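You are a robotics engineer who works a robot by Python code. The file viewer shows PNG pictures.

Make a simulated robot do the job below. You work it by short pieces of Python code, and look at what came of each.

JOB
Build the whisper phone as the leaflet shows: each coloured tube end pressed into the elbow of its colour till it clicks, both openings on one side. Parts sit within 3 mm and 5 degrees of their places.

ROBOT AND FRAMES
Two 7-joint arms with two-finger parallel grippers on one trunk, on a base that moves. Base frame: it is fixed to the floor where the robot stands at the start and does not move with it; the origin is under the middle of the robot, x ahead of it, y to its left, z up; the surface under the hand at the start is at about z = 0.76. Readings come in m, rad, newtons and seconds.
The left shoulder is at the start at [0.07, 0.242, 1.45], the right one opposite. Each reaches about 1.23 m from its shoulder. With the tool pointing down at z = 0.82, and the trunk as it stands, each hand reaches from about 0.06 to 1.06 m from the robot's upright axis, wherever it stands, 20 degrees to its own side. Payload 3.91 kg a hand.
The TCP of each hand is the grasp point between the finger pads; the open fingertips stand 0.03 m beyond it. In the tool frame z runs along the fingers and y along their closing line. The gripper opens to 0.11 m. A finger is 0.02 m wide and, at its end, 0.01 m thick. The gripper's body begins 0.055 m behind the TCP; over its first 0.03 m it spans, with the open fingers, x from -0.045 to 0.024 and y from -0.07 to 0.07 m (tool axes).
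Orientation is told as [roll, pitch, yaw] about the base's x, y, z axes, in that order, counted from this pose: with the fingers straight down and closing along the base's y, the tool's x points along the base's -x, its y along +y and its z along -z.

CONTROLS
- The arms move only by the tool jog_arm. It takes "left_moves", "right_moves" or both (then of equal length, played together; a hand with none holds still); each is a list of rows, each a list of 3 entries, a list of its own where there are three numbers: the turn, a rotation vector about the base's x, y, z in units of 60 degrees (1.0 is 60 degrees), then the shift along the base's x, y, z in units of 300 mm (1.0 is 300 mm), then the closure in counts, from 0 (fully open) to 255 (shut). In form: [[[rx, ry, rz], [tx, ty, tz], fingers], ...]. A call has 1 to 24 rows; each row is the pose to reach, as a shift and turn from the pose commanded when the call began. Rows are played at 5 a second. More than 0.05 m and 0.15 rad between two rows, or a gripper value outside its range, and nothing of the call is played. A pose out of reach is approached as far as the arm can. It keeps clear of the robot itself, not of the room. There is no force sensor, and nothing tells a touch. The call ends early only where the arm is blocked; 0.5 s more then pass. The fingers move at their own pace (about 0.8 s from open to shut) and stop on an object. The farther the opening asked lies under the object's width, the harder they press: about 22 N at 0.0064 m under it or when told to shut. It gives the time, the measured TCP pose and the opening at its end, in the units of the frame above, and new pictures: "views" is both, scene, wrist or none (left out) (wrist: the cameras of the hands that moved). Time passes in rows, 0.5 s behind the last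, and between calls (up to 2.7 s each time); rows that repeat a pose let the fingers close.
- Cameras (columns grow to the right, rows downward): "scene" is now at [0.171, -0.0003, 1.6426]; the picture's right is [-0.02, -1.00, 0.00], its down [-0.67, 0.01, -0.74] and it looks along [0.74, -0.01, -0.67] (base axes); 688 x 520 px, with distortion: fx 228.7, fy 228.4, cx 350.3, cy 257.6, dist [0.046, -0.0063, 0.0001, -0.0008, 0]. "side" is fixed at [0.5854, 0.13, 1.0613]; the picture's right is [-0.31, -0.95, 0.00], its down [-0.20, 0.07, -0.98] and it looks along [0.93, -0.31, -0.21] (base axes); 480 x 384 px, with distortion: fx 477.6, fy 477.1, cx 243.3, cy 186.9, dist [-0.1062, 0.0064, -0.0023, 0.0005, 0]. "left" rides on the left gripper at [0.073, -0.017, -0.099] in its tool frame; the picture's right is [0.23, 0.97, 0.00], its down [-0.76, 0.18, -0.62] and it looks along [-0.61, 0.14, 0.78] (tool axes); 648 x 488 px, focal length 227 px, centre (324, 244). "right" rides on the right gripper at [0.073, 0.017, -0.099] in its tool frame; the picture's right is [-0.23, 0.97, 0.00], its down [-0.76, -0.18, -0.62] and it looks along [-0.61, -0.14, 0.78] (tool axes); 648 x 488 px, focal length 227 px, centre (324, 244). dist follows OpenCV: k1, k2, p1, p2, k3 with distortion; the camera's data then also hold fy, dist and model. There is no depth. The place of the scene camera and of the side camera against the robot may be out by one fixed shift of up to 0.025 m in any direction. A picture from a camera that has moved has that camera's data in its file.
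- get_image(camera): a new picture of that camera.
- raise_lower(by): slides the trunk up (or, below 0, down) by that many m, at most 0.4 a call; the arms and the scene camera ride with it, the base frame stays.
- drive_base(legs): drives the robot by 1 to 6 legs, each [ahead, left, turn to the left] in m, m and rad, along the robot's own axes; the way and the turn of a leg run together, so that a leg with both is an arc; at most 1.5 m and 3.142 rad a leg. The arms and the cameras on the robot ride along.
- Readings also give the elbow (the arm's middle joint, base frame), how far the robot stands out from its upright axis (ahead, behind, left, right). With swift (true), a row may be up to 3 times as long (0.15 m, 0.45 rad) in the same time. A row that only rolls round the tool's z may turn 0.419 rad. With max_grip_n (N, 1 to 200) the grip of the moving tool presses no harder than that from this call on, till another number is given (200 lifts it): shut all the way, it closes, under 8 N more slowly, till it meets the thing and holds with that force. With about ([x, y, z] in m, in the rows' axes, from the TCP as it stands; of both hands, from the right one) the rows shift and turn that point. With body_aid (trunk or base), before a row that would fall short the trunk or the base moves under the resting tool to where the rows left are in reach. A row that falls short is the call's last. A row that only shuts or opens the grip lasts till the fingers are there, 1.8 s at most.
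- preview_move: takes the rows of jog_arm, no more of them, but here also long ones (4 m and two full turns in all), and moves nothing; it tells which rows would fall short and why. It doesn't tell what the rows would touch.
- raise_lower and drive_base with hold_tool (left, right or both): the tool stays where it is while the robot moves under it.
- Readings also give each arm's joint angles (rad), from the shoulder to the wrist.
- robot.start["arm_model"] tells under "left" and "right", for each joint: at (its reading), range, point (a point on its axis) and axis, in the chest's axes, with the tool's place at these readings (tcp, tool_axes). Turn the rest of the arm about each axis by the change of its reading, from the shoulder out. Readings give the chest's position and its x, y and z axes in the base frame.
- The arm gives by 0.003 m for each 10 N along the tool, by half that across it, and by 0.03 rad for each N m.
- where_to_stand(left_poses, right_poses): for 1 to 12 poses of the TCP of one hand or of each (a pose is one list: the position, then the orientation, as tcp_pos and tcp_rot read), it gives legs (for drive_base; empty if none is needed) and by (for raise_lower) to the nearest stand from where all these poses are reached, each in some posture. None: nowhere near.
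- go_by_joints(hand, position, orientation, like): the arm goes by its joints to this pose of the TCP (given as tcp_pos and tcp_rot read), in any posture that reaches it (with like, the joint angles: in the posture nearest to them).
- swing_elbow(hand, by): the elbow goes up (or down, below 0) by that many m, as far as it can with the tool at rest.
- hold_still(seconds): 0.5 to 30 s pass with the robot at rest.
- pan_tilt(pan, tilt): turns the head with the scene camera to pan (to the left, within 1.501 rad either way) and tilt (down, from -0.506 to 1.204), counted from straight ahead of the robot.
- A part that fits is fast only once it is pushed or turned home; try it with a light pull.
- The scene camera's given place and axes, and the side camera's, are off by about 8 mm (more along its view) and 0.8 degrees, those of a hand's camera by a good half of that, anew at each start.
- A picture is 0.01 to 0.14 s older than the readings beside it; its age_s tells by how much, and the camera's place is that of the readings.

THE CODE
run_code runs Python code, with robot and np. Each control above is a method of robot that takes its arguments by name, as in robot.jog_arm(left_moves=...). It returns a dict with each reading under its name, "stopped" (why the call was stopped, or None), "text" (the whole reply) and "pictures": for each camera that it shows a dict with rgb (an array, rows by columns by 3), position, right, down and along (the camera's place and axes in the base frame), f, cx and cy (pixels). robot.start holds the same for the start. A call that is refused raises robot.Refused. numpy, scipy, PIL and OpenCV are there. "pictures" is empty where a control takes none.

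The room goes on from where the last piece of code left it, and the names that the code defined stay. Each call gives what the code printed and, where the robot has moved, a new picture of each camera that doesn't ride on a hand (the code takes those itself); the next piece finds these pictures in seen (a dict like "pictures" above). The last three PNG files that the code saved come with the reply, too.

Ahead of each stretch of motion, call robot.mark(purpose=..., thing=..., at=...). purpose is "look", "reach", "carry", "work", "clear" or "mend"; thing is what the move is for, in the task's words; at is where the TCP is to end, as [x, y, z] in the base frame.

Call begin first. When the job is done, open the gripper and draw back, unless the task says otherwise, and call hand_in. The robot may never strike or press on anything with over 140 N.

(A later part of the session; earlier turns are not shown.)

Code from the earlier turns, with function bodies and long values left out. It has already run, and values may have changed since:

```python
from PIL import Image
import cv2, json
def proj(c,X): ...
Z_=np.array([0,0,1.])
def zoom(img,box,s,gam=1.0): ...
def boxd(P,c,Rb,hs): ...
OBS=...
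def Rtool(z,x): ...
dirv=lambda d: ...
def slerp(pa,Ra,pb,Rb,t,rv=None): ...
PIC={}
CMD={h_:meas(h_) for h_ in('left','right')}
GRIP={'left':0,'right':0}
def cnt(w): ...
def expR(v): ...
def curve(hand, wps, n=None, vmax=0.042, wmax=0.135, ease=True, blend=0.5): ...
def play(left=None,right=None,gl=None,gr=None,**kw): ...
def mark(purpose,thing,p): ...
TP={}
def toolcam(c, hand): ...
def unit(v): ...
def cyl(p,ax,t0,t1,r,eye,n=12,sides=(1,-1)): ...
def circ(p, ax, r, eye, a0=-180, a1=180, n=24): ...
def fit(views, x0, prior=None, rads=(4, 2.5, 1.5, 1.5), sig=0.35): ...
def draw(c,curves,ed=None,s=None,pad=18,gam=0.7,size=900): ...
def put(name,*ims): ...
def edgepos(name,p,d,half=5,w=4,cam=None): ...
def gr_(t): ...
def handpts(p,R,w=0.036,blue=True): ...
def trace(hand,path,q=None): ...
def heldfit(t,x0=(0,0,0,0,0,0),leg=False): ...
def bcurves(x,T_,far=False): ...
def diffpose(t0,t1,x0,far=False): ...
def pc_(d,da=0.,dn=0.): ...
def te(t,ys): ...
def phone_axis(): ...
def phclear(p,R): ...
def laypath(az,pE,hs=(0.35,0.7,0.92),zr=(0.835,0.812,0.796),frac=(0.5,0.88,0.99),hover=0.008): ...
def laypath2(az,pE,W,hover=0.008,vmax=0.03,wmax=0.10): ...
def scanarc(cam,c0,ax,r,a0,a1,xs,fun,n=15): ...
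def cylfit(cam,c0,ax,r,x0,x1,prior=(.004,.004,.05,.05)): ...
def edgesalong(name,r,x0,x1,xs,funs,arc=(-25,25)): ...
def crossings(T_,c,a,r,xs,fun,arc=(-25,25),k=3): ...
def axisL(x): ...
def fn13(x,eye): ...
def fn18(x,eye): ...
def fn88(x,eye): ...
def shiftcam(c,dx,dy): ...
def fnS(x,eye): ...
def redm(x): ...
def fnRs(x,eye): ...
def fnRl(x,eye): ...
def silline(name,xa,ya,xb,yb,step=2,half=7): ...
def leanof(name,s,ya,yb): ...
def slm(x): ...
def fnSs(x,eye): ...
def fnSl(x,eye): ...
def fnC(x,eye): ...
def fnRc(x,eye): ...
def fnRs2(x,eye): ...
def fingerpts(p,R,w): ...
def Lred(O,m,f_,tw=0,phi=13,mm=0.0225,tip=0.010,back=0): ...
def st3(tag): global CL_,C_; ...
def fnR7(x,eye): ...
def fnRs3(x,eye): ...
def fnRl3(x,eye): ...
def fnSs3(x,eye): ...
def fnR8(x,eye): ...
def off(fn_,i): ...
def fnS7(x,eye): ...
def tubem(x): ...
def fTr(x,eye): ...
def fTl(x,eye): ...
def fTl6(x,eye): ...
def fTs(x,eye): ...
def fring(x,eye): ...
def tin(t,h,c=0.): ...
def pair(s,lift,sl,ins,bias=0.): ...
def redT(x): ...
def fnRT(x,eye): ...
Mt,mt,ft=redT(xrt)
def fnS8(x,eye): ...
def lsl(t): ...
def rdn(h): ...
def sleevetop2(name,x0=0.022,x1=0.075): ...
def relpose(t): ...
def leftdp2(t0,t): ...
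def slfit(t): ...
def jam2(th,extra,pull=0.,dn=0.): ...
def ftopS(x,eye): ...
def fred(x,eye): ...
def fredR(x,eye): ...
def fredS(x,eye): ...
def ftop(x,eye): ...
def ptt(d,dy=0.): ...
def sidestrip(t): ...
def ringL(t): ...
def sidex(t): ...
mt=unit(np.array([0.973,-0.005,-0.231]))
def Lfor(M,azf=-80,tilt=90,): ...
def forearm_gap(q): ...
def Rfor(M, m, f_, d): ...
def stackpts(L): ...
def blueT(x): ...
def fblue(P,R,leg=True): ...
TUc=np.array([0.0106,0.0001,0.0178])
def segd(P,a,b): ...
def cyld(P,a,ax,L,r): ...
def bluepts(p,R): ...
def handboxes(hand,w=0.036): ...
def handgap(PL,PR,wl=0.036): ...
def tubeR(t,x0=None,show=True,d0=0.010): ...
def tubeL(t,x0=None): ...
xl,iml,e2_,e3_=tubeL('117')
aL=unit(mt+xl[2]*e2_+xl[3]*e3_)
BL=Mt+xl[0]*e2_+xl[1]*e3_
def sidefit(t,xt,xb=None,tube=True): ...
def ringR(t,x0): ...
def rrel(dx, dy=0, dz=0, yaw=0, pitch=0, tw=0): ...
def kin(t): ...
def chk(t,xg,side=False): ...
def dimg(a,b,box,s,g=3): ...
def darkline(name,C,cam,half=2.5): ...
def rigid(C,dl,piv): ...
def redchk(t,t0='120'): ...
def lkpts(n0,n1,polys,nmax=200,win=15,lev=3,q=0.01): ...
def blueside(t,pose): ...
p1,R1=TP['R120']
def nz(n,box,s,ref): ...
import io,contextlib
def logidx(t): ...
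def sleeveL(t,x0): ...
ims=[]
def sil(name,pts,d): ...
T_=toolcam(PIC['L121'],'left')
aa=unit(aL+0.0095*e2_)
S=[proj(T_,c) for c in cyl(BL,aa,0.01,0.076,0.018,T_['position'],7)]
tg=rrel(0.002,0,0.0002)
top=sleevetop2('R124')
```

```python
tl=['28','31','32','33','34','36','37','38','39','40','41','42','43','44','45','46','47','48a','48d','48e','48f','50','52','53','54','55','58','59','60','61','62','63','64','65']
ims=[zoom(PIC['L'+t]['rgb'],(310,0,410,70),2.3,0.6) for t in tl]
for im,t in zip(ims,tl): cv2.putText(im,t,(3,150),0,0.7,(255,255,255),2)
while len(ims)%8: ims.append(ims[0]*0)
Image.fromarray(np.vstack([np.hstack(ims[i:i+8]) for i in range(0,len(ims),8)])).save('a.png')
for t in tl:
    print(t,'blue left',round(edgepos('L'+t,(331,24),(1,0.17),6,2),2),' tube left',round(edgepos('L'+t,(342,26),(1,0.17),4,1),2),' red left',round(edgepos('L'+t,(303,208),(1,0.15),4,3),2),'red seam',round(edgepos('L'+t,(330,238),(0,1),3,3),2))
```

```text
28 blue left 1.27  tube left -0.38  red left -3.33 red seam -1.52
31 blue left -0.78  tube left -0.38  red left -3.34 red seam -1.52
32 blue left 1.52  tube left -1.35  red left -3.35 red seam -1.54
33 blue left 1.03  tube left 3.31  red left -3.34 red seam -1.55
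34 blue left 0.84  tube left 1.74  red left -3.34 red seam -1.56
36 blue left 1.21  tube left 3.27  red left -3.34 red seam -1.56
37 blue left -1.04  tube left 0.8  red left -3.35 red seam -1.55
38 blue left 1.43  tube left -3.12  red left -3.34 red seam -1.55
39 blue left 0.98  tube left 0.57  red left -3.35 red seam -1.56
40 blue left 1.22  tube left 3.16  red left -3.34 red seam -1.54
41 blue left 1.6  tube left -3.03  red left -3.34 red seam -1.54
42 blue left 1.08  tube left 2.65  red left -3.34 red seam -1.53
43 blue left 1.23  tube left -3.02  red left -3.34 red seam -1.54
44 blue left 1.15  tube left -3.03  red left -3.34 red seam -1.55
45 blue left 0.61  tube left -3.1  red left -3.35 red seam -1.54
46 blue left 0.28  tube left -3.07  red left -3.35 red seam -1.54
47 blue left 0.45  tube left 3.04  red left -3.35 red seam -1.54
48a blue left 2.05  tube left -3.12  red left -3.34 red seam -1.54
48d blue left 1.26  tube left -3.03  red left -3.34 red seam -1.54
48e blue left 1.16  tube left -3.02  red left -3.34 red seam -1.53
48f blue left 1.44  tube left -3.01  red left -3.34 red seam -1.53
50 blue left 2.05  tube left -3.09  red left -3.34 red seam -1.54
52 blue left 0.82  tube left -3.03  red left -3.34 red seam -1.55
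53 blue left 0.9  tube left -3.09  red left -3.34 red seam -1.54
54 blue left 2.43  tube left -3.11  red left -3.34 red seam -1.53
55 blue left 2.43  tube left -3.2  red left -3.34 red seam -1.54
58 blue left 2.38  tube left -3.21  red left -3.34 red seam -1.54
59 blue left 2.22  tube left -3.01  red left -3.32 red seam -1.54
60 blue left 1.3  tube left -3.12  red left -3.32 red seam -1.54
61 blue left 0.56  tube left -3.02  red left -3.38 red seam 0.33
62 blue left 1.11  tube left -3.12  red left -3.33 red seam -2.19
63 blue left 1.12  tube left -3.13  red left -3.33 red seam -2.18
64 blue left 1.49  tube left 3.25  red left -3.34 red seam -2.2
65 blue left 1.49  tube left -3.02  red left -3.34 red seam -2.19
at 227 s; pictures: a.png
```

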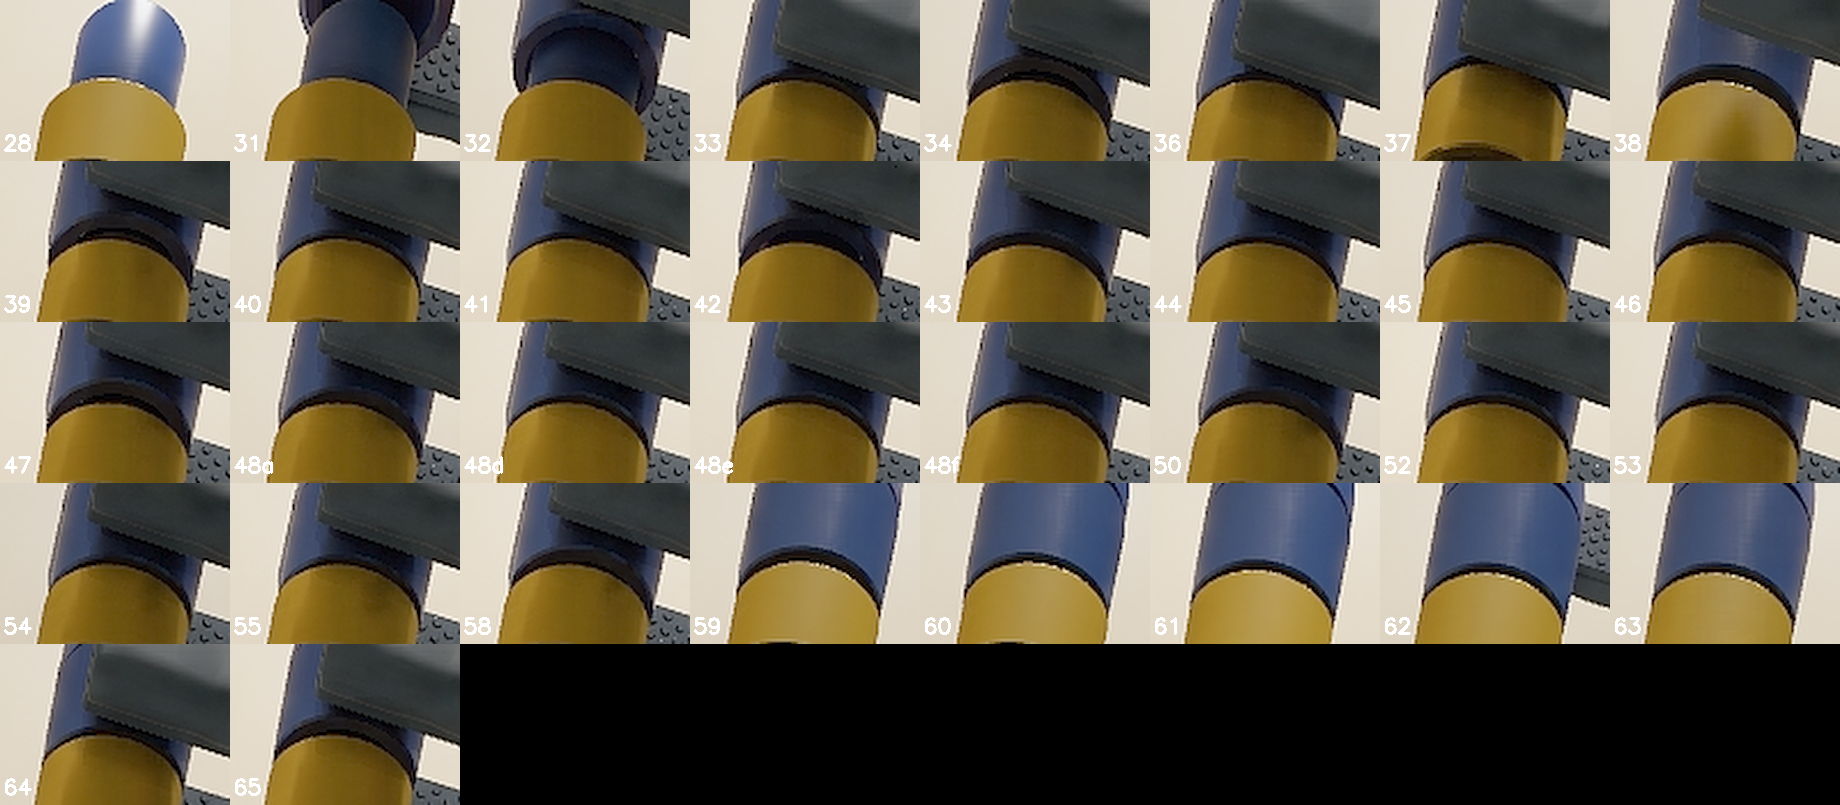

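```python
tg=rrel(-0.0215,0,-0.0002)
mark('mend','blue elbow',tg[0])
play(right=curve('right',[tg],vmax=0.006))
st3('125')
print('latch',round(edgepos('L125',(454.5,3),(1,0.0),8,0),2))
put('a.png',zoom(PIC['R125']['rgb'],(200,0,440,280),3.3,0.6),zoom(PIC['L125']['rgb'],(260,0,500,280),3.3,0.7))
```

```text
t 228.5 stopped: None stand [ 0.783  0.313 -0.598  1.449]
  left [ 0.9661 -0.0446  0.8111] err [-2.8  0.9 -0.3] [-0.09 -0.13  0.06] w 0.0356 q [-0.438  0.079 -0.625  1.789 -1.454  0.412 -0.391] sw -23 clr 0.033 table
  right [ 1.1003 -0.0396  0.834 ] err [-0.6  0.5  0.5] [0.11 0.06 0.06] w 0.0355 q [ 0.55   0.766 -1.36   2.101  0.665 -1.435  0.51 ] sw 68 clr 0.059 leaf
["right joints allow a turn about the tool's z of: [3.491, -4.189]"]
latch -1.83
at 229 s; pictures: scene, side, a.png
```

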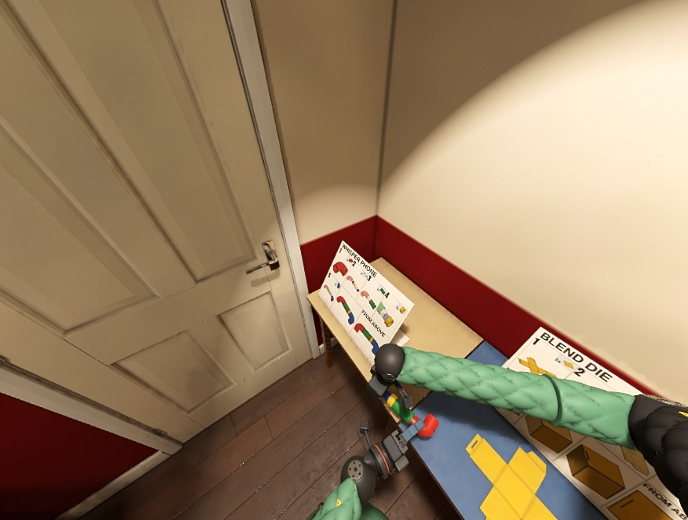

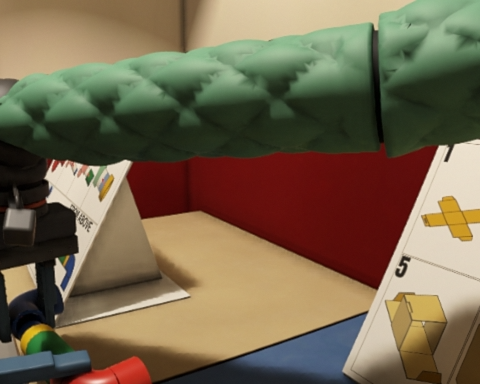

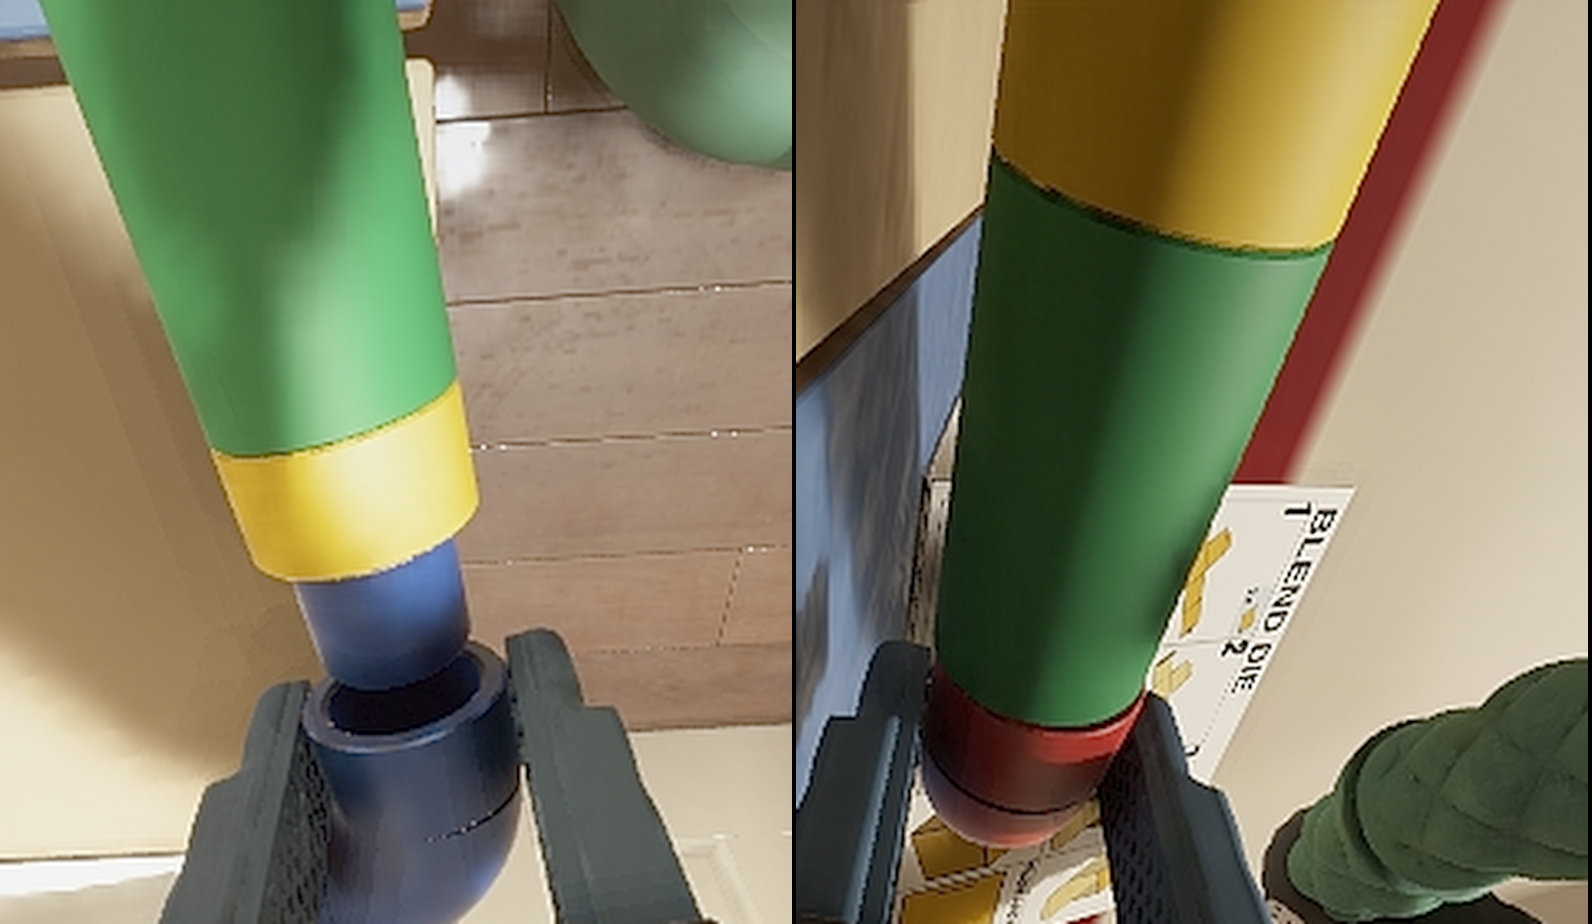

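```python
xt5,im=tubeR('125',[0.0065,-0.0005,0.004,0.01,-0.05,0,0.0004,0,0])
xl5,iml,_,_=tubeL('125',[0.0015,0.001,-0.01,0.04,0.001,0])
put('a.png',im,iml)
pR,RR=TP['R125'];pL,RL=TP['L125']
print('tube end (right cam)',np.round(pR+RR@(TUc+xt5[:3]),4),'dir',np.round(-RR@unit(np.array([1,xt5[3],xt5[4]])),3))
a5=unit(mt+xl5[2]*e2_+xl5[3]*e3_);B5=Mt+xl5[0]*e2_+xl5[1]*e3_
print('sleeve axis end (left cam)',np.round(pL+RL@(B5+0.1*a5),4),np.round(RL@a5,3))
aI=unit(aL+0.0115*e2_);print('ideal',np.round(pL+RL@(BL+0.1*aI),4),np.round(RL@aI,3))
print('latched pose seen by right cam at 121:',np.round(TP['R121'][0]+TP['R121'][1]@(TUc+np.array([15.51-21.2,0,-0.5])*1e-3),4))
```

```text
fit n 129 rms px 0.21 x(mm) [ 5.530e+00  4.000e-02  4.760e+00  4.280e+00 -5.803e+01  5.700e-01
  2.500e-01  1.000e-01 -5.000e-02] sd [0.21 0.07 0.39 1.45 4.49 0.19 0.25 0.08 0.04]
fit n 96 rms px 0.2 x(mm) [  1.8    1.18 -20.42  46.11   1.55   1.01] sd [0.23 0.05 4.34 0.96 0.09 0.19]
tube end (right cam) [ 1.0852 -0.0421  0.8103] dir [ 0.982  0.187 -0.008]
sleeve axis end (left cam) [ 1.0842 -0.0421  0.8077] [ 0.981  0.194 -0.009]
ideal [ 1.0843 -0.0431  0.8137] [0.983 0.18  0.044]
latched pose seen by right cam at 121: [ 1.0835 -0.0431  0.8146]
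at 229 s; pictures: a.png
```

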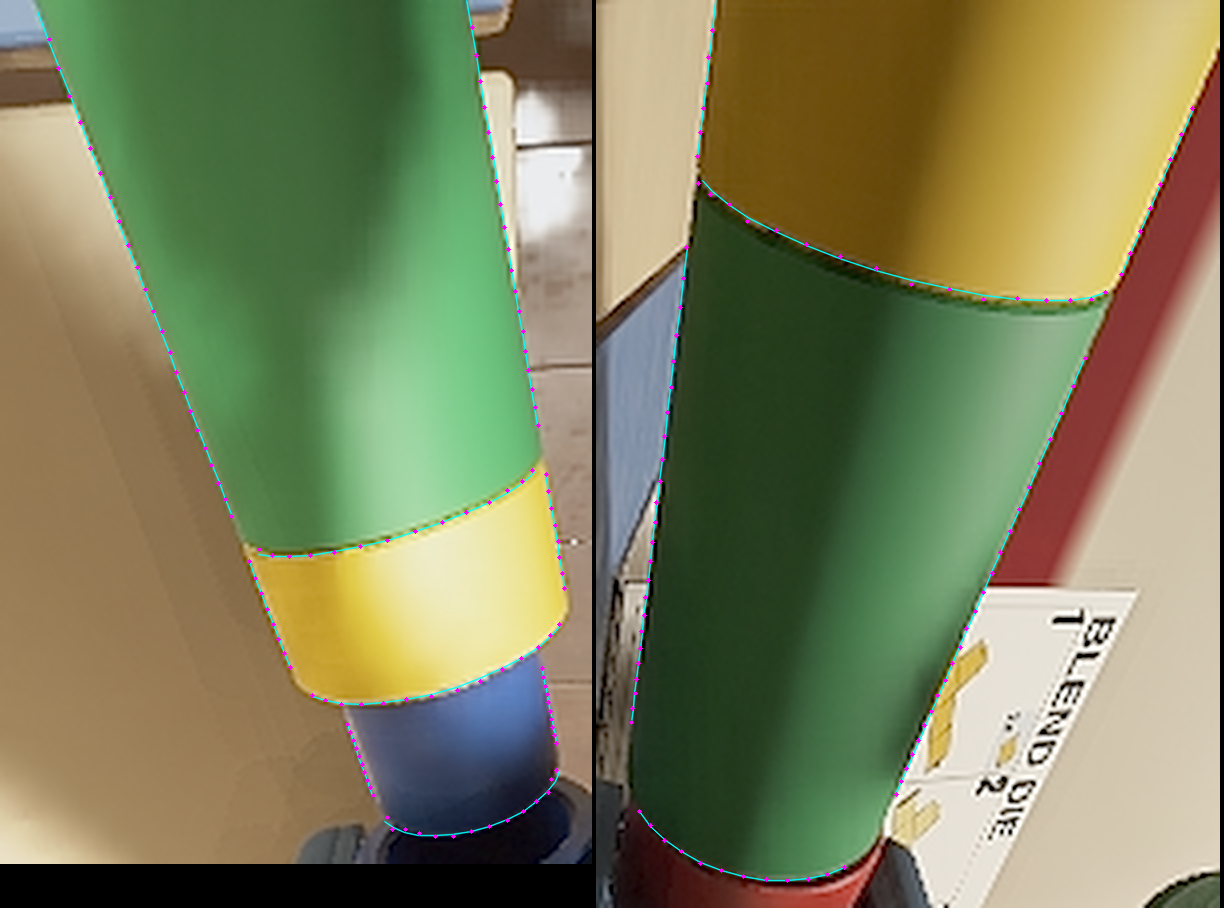

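```python
RD3=Rtool([0,0,-1],dirv(190.5))
PB=np.array([1.083,-0.128,0.7963])
a0=CMD['right'];Mn=pL+RL@Mt;an=RL@a5
def chkpath(path,blue=True,w=0.036,extra=None):
    for p,R in path:
        P=np.r_[handpts(p,R,w,blue=False),fingerpts(p,R,w)]
        if blue: P=np.r_[P,bluepts(p,R)]
        dt=min(cyld(P,Mn,an,0.102,0.0135).min(),cyld(P,Mn,an,0.081,0.018).min())
        s=''
        if extra is not None: s='blue %d'%(np.linalg.norm(P[:,None]-extra[None],axis=2).min()*1e3)
        print(np.round(p,3),'tube',round(dt*1e3),list(handgap(CMD['left'],(p,R)).items())[0],{k:round(float(boxd(P,*OBS[k]).min()*1e3)) for k in('leaf','strut')},'zmin',round(P[:,2].min(),3),s)
wps=[(a0[0]+[0.001,0,0.034],a0[1]),(np.array([1.088,-0.100,0.862]),RD3),(PB+[0,0,0.028],RD3),(PB,RD3)]
path=curve('right',wps,vmax=0.026,blend=0.35);path=path[:-1]+[slerp(*path[-2],*path[-1],0.7),path[-1]]
chkpath(path);trace('right',path)
```

```text
[ 1.101 -0.04   0.844] tube 6 ('cam-fing', 36) {'leaf': 24, 'strut': 157} zmin 0.808 
[ 1.1   -0.048  0.861] tube 5 ('cam-fing', 44) {'leaf': 26, 'strut': 151} zmin 0.825 
[ 1.095 -0.07   0.865] tube 12 ('cam-fing', 64) {'leaf': 21, 'strut': 144} zmin 0.829 
[ 1.09  -0.092  0.859] tube 12 ('body-body', 74) {'leaf': 26, 'strut': 141} zmin 0.824 
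[ 1.086 -0.111  0.846] tube 20 ('fing-cam', 78) {'leaf': 29, 'strut': 142} zmin 0.81 
[ 1.084 -0.123  0.826] tube 26 ('fing-cam', 62) {'leaf': 30, 'strut': 143} zmin 0.79 
[ 1.083 -0.128  0.807] tube 29 ('fing-cam', 47) {'leaf': 31, 'strut': 143} zmin 0.771 
[ 1.083 -0.128  0.799] tube 29 ('fing-cam', 42) {'leaf': 31, 'strut': 143} zmin 0.764 
[ 1.083 -0.128  0.796] tube 27 ('fing-cam', 40) {'leaf': 31, 'strut': 143} zmin 0.76 
[(68, 59, 'le'), (69, 60, 'le'), (71, 50, 'le'), (73, 40, 'le'), (75, 35, 'le'), (76, 36, 'le'), (77, 38, 'le'), (77, 39, 'le'), (77, 39, 'le')] [ 0.55  0.85 -1.34  1.98  0.75 -1.34  0.38]
at 229 s; pictures: none, as the robot has not moved
```

```python
wps=[(a0[0]+[0.004,0,0.036],a0[1]),(np.array([1.089,-0.100,0.864]),RD3),(PB+[0,0,0.028],RD3),(PB,RD3)]
path=curve('right',wps,vmax=0.026,blend=0.35);path=path[:-1]+[slerp(*path[-2],*path[-1],0.7),path[-1]]
mark('mend','blue elbow',PB)
play(right=path+[path[-1]],gr=[255]*len(path)+[cnt(0.046)])
st3('126')
E5=np.array([1.0848,-0.0421,0.8088]);aIr=unit(RL@aI)
RT=Rtool(np.cross(np.cross(Z_,aIr),aIr),-aIr);print(RT)
PT=E5-RT@np.array([-0.008,0,0.018])
put('a.png',zoom(PIC['R126']['rgb'],(150,0,560,320),3,0.7))
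wps=[(PB+[0,0,0.055],RD3),(PT+[0.001,-0.02,0.052],RT),(PT+[0.001,0,0.03],RT),(PT,RT)]
path2=curve('right',wps,vmax=0.028,blend=0.35)
BP=bluepts(PB,RD3)
chkpath(path2,False,0.046,BP)
```

```text
t 230.8 stopped: None stand [ 0.783  0.312 -0.598  1.45 ]
  left [ 0.9662 -0.0445  0.8112] err [-2.8  1.  -0.2] [-0.09 -0.13  0.06] w 0.0356 q [-0.44   0.079 -0.625  1.789 -1.452  0.414 -0.394] sw -24 clr 0.033 table
  right [ 1.0822 -0.1281  0.7966] err [-0.8 -0.1  0.3] [0.09 0.13 0.09] w 0.0465 q [ 0.553  0.855 -1.339  1.997  0.742 -1.342  0.379] sw 77 clr 0.04 leaf
["right joints allow a turn about the tool's z of: [3.84, -4.014]"]
[[-9.82713038e-01 -1.79899486e-01  4.37179504e-02]
 [-1.79721731e-01  9.83684998e-01  7.99527982e-03]
 [-4.44430387e-02 -1.73472348e-18 -9.99011920e-01]]
[ 1.083 -0.128  0.808] tube 24 ('fing-cam', 48) {'leaf': 31, 'strut': 143} zmin 0.778 blue 3
[ 1.083 -0.127  0.829] tube 27 ('fing-cam', 66) {'leaf': 31, 'strut': 144} zmin 0.799 blue 11
[ 1.082 -0.117  0.852] tube 22 ('body-body', 80) {'leaf': 34, 'strut': 145} zmin 0.822 blue 27
[ 1.08  -0.095  0.865] tube 12 ('body-body', 70) {'leaf': 36, 'strut': 151} zmin 0.835 blue 38
[ 1.078 -0.071  0.871] tube 13 ('body-body', 62) {'leaf': 47, 'strut': 161} zmin 0.84 blue 47
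[ 1.077 -0.05   0.858] tube 6 ('cam-fing', 41) {'leaf': 55, 'strut': 171} zmin 0.828 blue 45
[ 1.077 -0.044  0.838] tube 4 ('wrist-body', 32) {'leaf': 53, 'strut': 177} zmin 0.807 blue 37
[ 1.076 -0.044  0.826] tube 4 ('wrist-body', 25) {'leaf': 50, 'strut': 179} zmin 0.796 blue 32
at 231 s; pictures: scene, side, a.png
```

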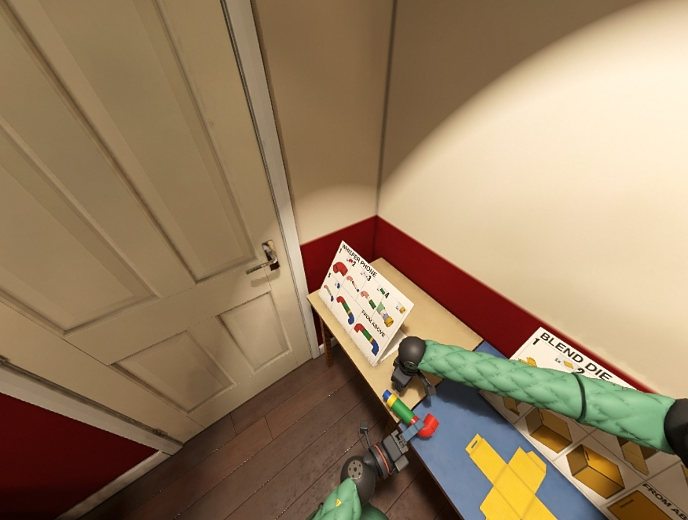

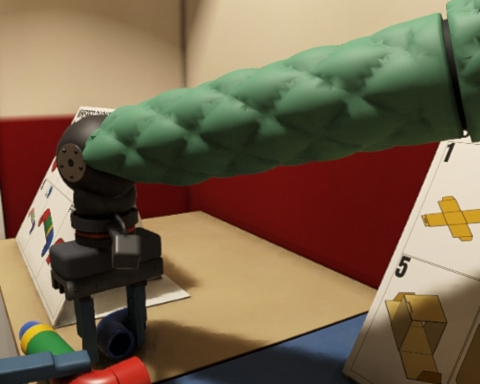

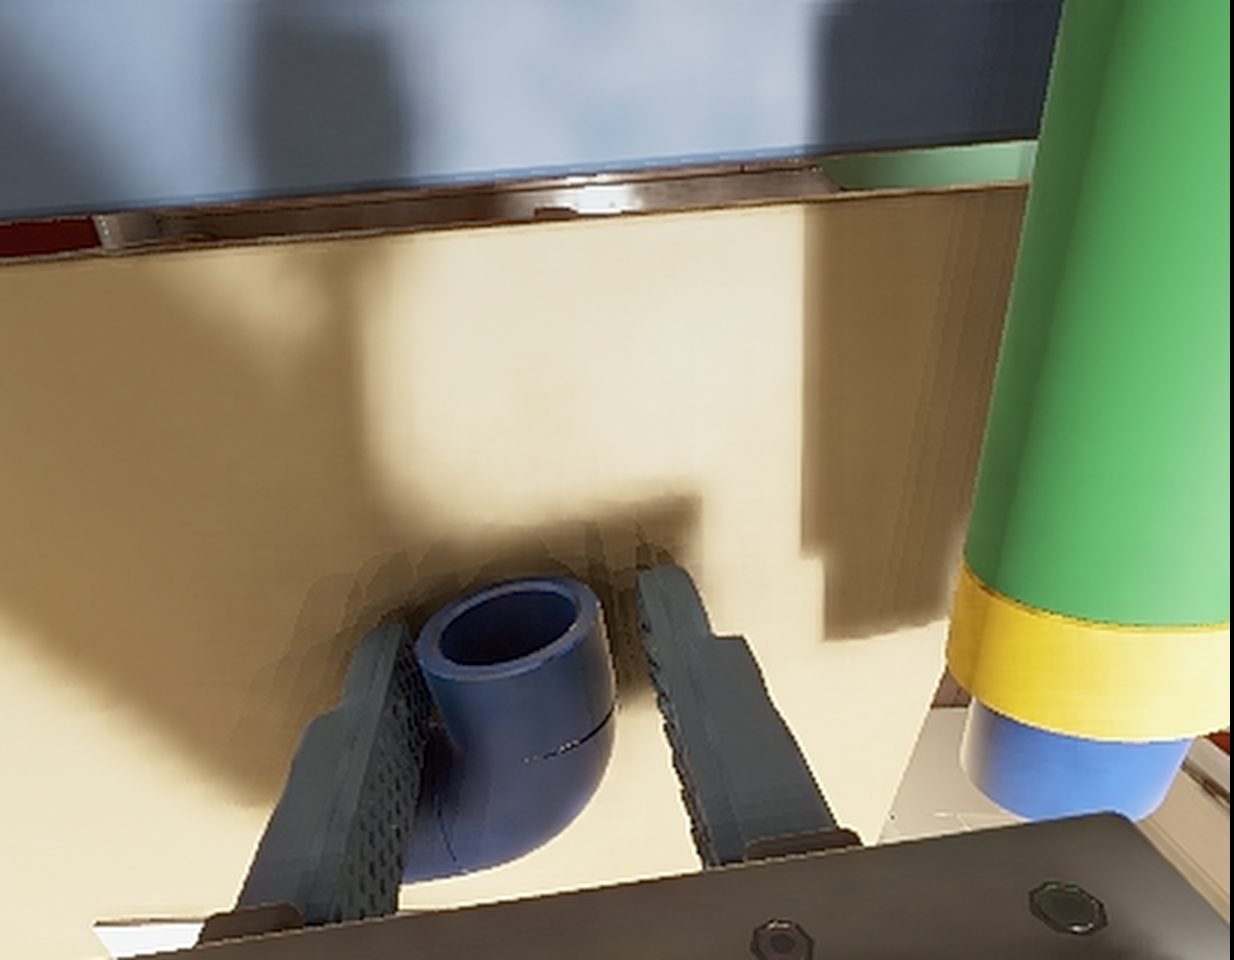

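```python
wps=[(PB+[0,0,0.06],RD3),(PT+[0.002,-0.022,0.058],RT),(PT+[0.002,0,0.042],RT),(PT,RT)]
path2=curve('right',wps,vmax=0.027,blend=0.33);path2=path2[:-1]+[slerp(*path2[-2],*path2[-1],0.7),path2[-1]]
mark('mend','tube',PT)
play(right=path2+[path2[-1]],gr=[GRIP['right']]*len(path2)+[255],max_grip_n=9)
st3('127')
print('latch',round(edgepos('L127',(454.5,3),(1,0.0),8,0),2));xl7,iml,_,_=tubeL('127',xl5);redchk('127')
put('a.png',zoom(PIC['R127']['rgb'],(200,0,440,280),3.3,0.6),zoom(PIC['L127']['rgb'],(260,0,500,280),3.3,0.7))
```

```text
t 234.7 stopped: None stand [ 0.781  0.312 -0.598  1.45 ]
  left [ 0.9662 -0.0444  0.8112] err [-2.8  1.1 -0.2] [-0.09 -0.13  0.06] w 0.0356 q [-0.44   0.077 -0.623  1.787 -1.449  0.415 -0.398] sw -24 clr 0.032 table
  right [ 1.0762 -0.0439  0.825 ] err [ 0.  -0.2 -1.4] [ 0.06 -0.02  0.29] w 0.0262 q [ 0.515  0.798 -1.358  2.119  0.641 -1.419  0.513] sw 69 clr 0.07 blend
["right joints allow a turn about the tool's z of: [3.491, -4.189]"]
latch 0.85
fit n 96 rms px 0.23 x(mm) [  1.69   1.03 -24.41  42.25   1.3    0.85] sd [0.23 0.05 4.47 0.99 0.1  0.19]
red seam -0.041 [ 0.16 -0.02 -0.01 -0.04 -0.05 -0.06 -0.07 -0.01 -0.02 -0.02 -0.01 -0.04] bend 0.16
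at 235 s; pictures: scene, side, a.png
```

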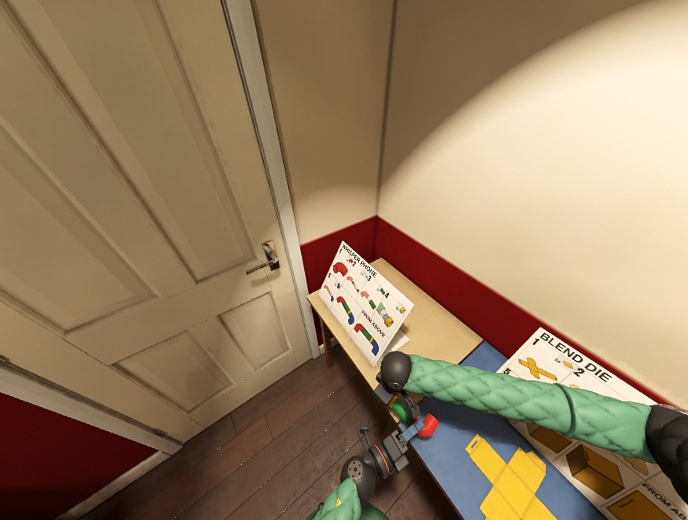

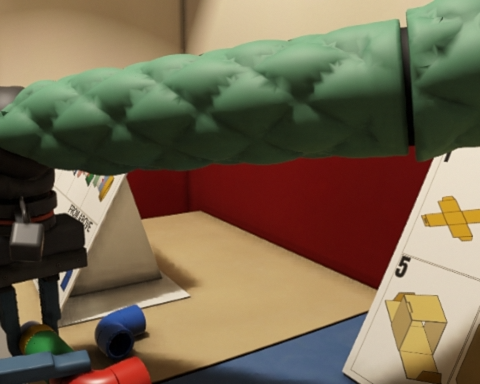

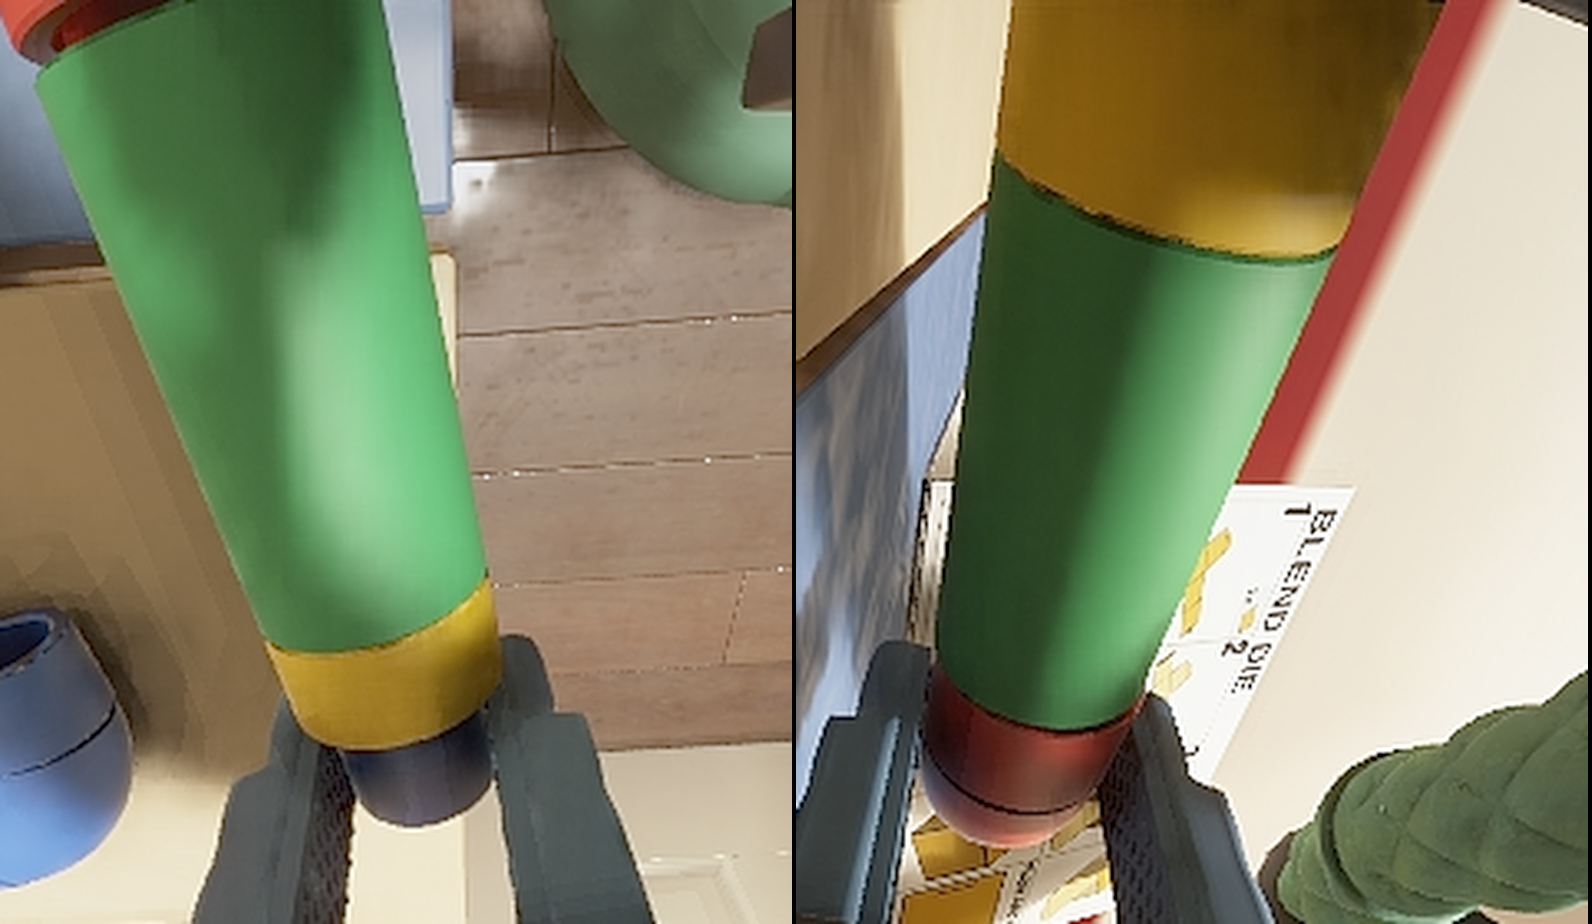

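```python
p0,R0=CMD['right'];piv=pL+RL@(Mt-0.010*mt);ax=unit(np.cross(aIr,Z_))
Q=expR(ax*0.050);pu=piv+Q@(p0-piv)+[0,0,0.0005];Ru=Q@R0
print(np.round((pu-p0)*1e3,1))
pp=pu-aIr*0.0042
mark('work','red tube end into the red elbow',pp)
path=[slerp(p0,R0,pu,Ru,0.5),(pu,Ru)]+[(pu-aIr*s,Ru) for s in(0.0015,0.003,0.0042)]
play(right=path)
st3('128')
print('latch',round(edgepos('L128',(454.5,3),(1,0.0),8,0),2));xl8,iml,_,_=tubeL('128');redchk('128')
put('a.png',zoom(PIC['R128']['rgb'],(200,0,440,280),3.3,0.6),zoom(PIC['L128']['rgb'],(260,0,500,280),3.3,0.7))
```

```text
[-1.  -0.2  5.6]
t 236.0 stopped: None stand [ 0.781  0.311 -0.598  1.45 ]
  left [ 0.9652 -0.045   0.811 ] err [-3.7  0.5 -0.4] [-0.15 -0.19 -0.17] w 0.0356 q [-0.438  0.077 -0.627  1.785 -1.45   0.417 -0.396] sw -24 clr 0.031 table
  right [ 1.0706 -0.0444  0.8317] err [-0.4  0.2 -0.1] [0.16 0.06 0.13] w 0.0262 q [ 0.499  0.824 -1.349  2.147  0.611 -1.374  0.518] sw 70 clr 0.071 blend
["right joints allow a turn about the tool's z of: [3.665, -4.363]"]
latch -6.99
fit n 96 rms px 0.25 x(mm) [  1.33   0.2  -25.96 -19.05  -0.33  -0.64] sd [0.23 0.06 4.43 1.19 0.1  0.21]
red seam 0.511 [0.36 0.25 0.24 0.38 0.47 0.45 0.54 0.52 0.71 0.47 0.46 0.25] bend 0.22
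at 236 s; pictures: scene, side, a.png
```

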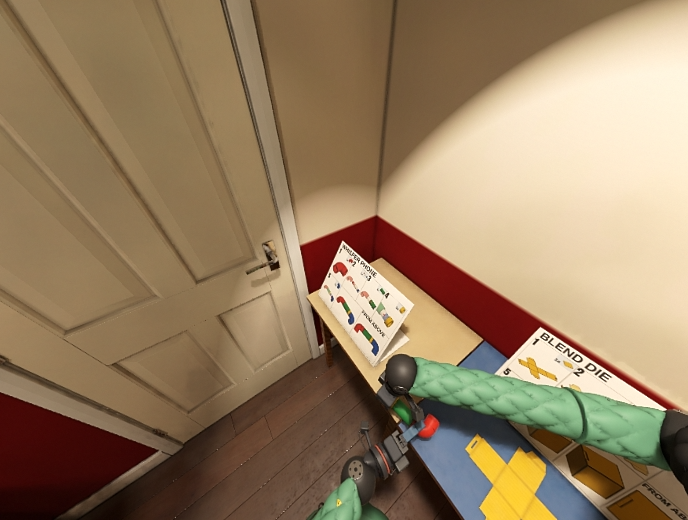

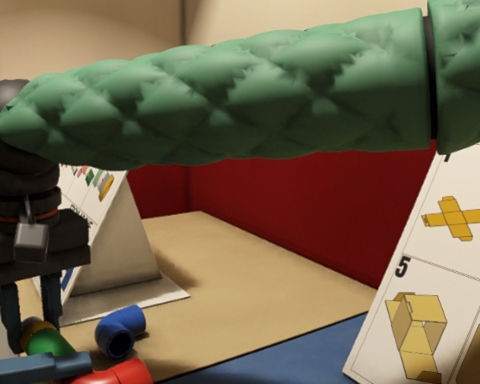

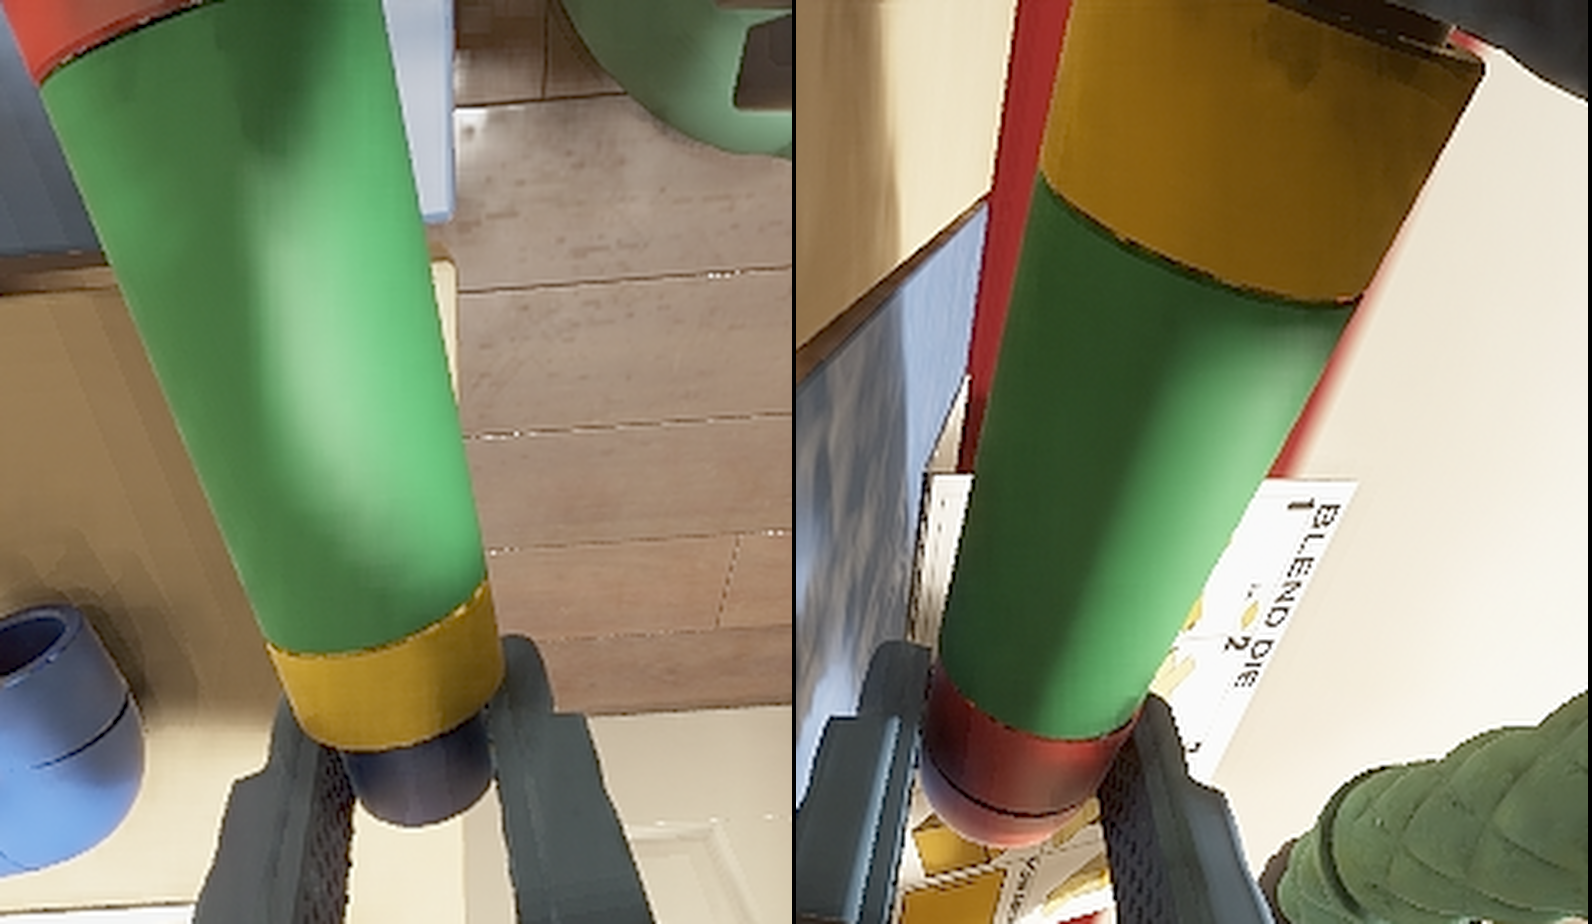

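```python
p0,R0=CMD['right']
path=[(p0+[0,0,-0.0009],R0),(p0+[0,0,-0.0016],R0),(p0+[0,0,-0.0016]-aIr*0.0008,R0),(p0+[0,0,-0.0016]-aIr*0.0016,R0)]
play(left=[CMD['left']]*4,right=path,max_grip_n=15)
st3('129')
print('latch',round(edgepos('L129',(454.5,3),(1,0.0),8,0),2));xl9,iml,_,_=tubeL('129');redchk('129')
put('a.png',zoom(PIC['R129']['rgb'],(200,0,440,280),3.3,0.6),zoom(PIC['L129']['rgb'],(260,0,500,280),3.3,0.7))
```

```text
t 237.1 stopped: None stand [ 0.781  0.311 -0.598  1.45 ]
  left [ 0.9657 -0.045   0.8113] err [-3.2  0.5 -0.1] [ 0.1   0.03 -0.39] w 0.0354 q [-0.435  0.08  -0.63   1.787 -1.457  0.414 -0.384] sw -23 clr 0.031 table
  right [ 1.0707 -0.0438  0.831 ] err [1.2 1.1 0.9] [ 0.12 -0.36  0.41] w 0.026 q [ 0.497  0.826 -1.351  2.147  0.606 -1.368  0.517] sw 70 clr 0.071 blend
["left joints allow a turn about the tool's z of: [0.0, -5.76]", "right joints allow a turn about the tool's z of: [3.665, -4.363]"]
latch -2.02
fit n 95 rms px 0.22 x(mm) [  1.06   0.39 -36.43 -10.94  -0.82  -1.18] sd [0.23 0.06 4.31 1.11 0.1  0.22]
red seam 1.275 [0.7  0.74 0.91 1.15 1.32 1.3  1.35 1.35 1.18 1.13 0.91 0.38] bend 0.41
at 237 s; pictures: scene, side, a.png
```

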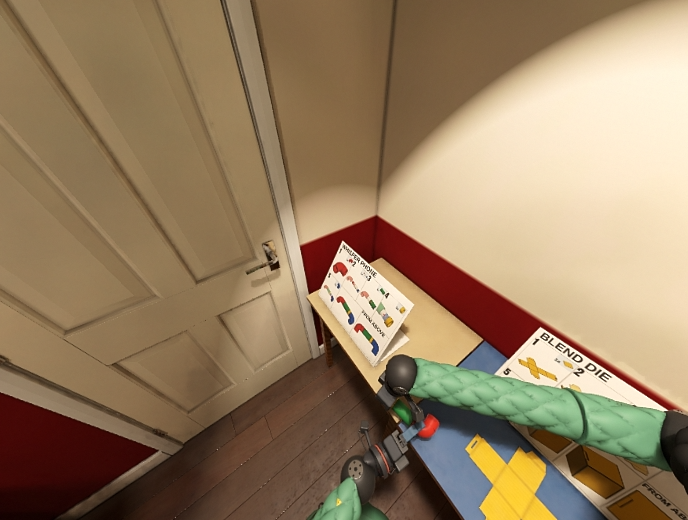

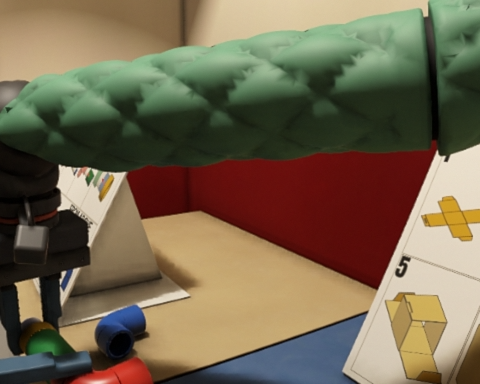

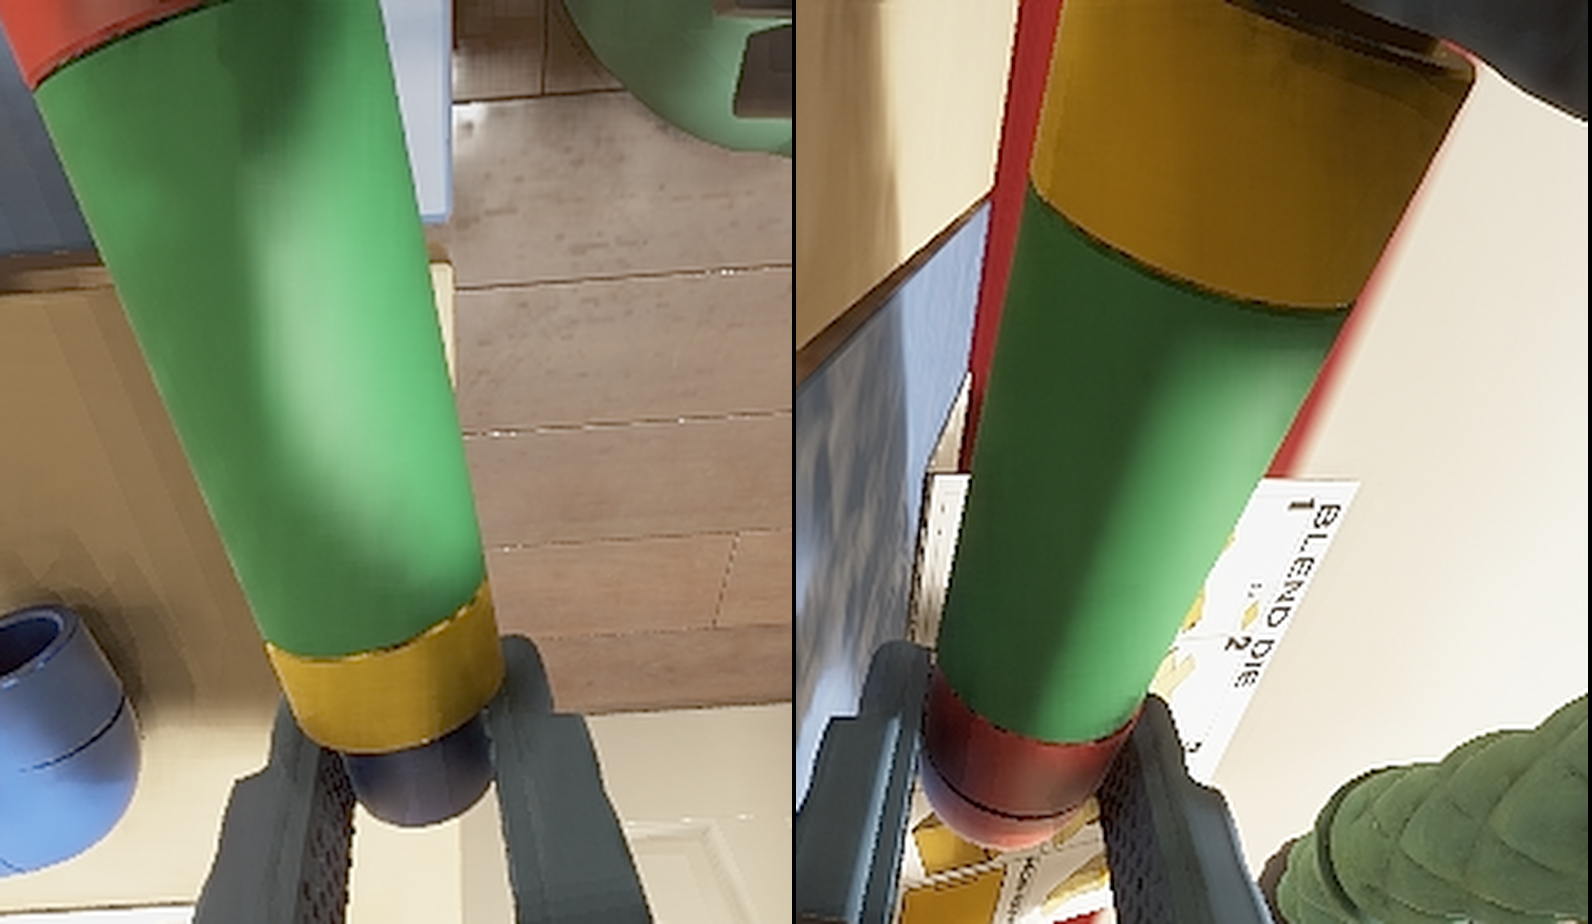

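```python
def tubeG(t,x0):
    T_=toolcam(PIC['R'+t],'right')
    def fn(x,eye):
        E=TUc+x[:3];a=unit(np.array([1,x[3],x[4]]));Rg=E+(0.021+x[5])*a+np.array([0,x[7],x[6]])
        out=circ(E+0.0003*a,a,0.0135,eye,-50,50,14)
        out+=cyl(Rg,a,0.004,0.015,0.018,eye,6)+cyl(Rg,a,0.020,0.070,0.018,eye,24)
        out+=circ(Rg+0.0002*a,a,0.018,eye,-50,50,14)+circ(Rg+0.017*a,a,0.018,eye,-60,60,14)
        return out
    x,ED=fit([(T_,fn,None)],x0,prior=[.003,.003,.003,.03,.03,.001,.00005,.0003],rads=(5,3,2,1.5,1.2))
    return x,draw(T_,fn(x,T_['position']),ED[0],s=3,pad=8,gam=0.6)
ims=[]
for t in('127','128','129'):
    x_,im=tubeG(t,[-0.0186,0,-0.001,0,-0.05,0.0003,0.0003,0]);ims.append(im)
for t,x0 in(('117',[0.0114,-0.002,-0.0015,-0.02,0,0.0002,0.0003,0]),('125',[0.0055,0,0.0047,0,-0.058,0.0005,0.0003,0])): x_,im=tubeG(t,x0);ims.append(im)
put('a.png',*ims)
put('b.png',*[zoom(PIC['R'+t]['f32'],(200,0,270,40),8,0.6) for t in('127','128','129')])
```

```text
fit n 110 rms px 0.2 x(mm) [-1.839e+01 -1.000e-02 -2.120e+00 -9.400e+00 -4.998e+01  1.000e-02
  3.000e-01 -0.000e+00] sd [0.21 0.17 0.27 1.21 3.92 0.19 0.05 0.17]
fit n 110 rms px 0.2 x(mm) [-1.857e+01 -3.000e-02 -2.080e+00 -1.015e+01 -3.856e+01 -3.400e-01
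  3.000e-01  2.000e-02] sd [0.21 0.17 0.28 1.2  4.12 0.19 0.05 0.17]
fit n 110 rms px 0.22 x(mm) [-1.873e+01 -1.000e-02 -1.750e+00 -1.195e+01 -5.718e+01 -2.700e-01
  3.000e-01  0.000e+00] sd [0.21 0.17 0.28 1.19 4.07 0.19 0.05 0.16]
fit n 92 rms px 0.25 x(mm) [ 11.46  -1.71  -2.   -22.08  12.19  -0.1    0.3   -0.16] sd [0.11 0.21 0.29 1.89 5.64 0.15 0.05 0.2 ]
fit n 96 rms px 0.21 x(mm) [  5.53   0.27   4.71   3.85 -54.29   0.48   0.3   -0.13] sd [0.13 0.17 0.28 1.67 5.02 0.16 0.05 0.17]
at 237 s; pictures: b.png
```

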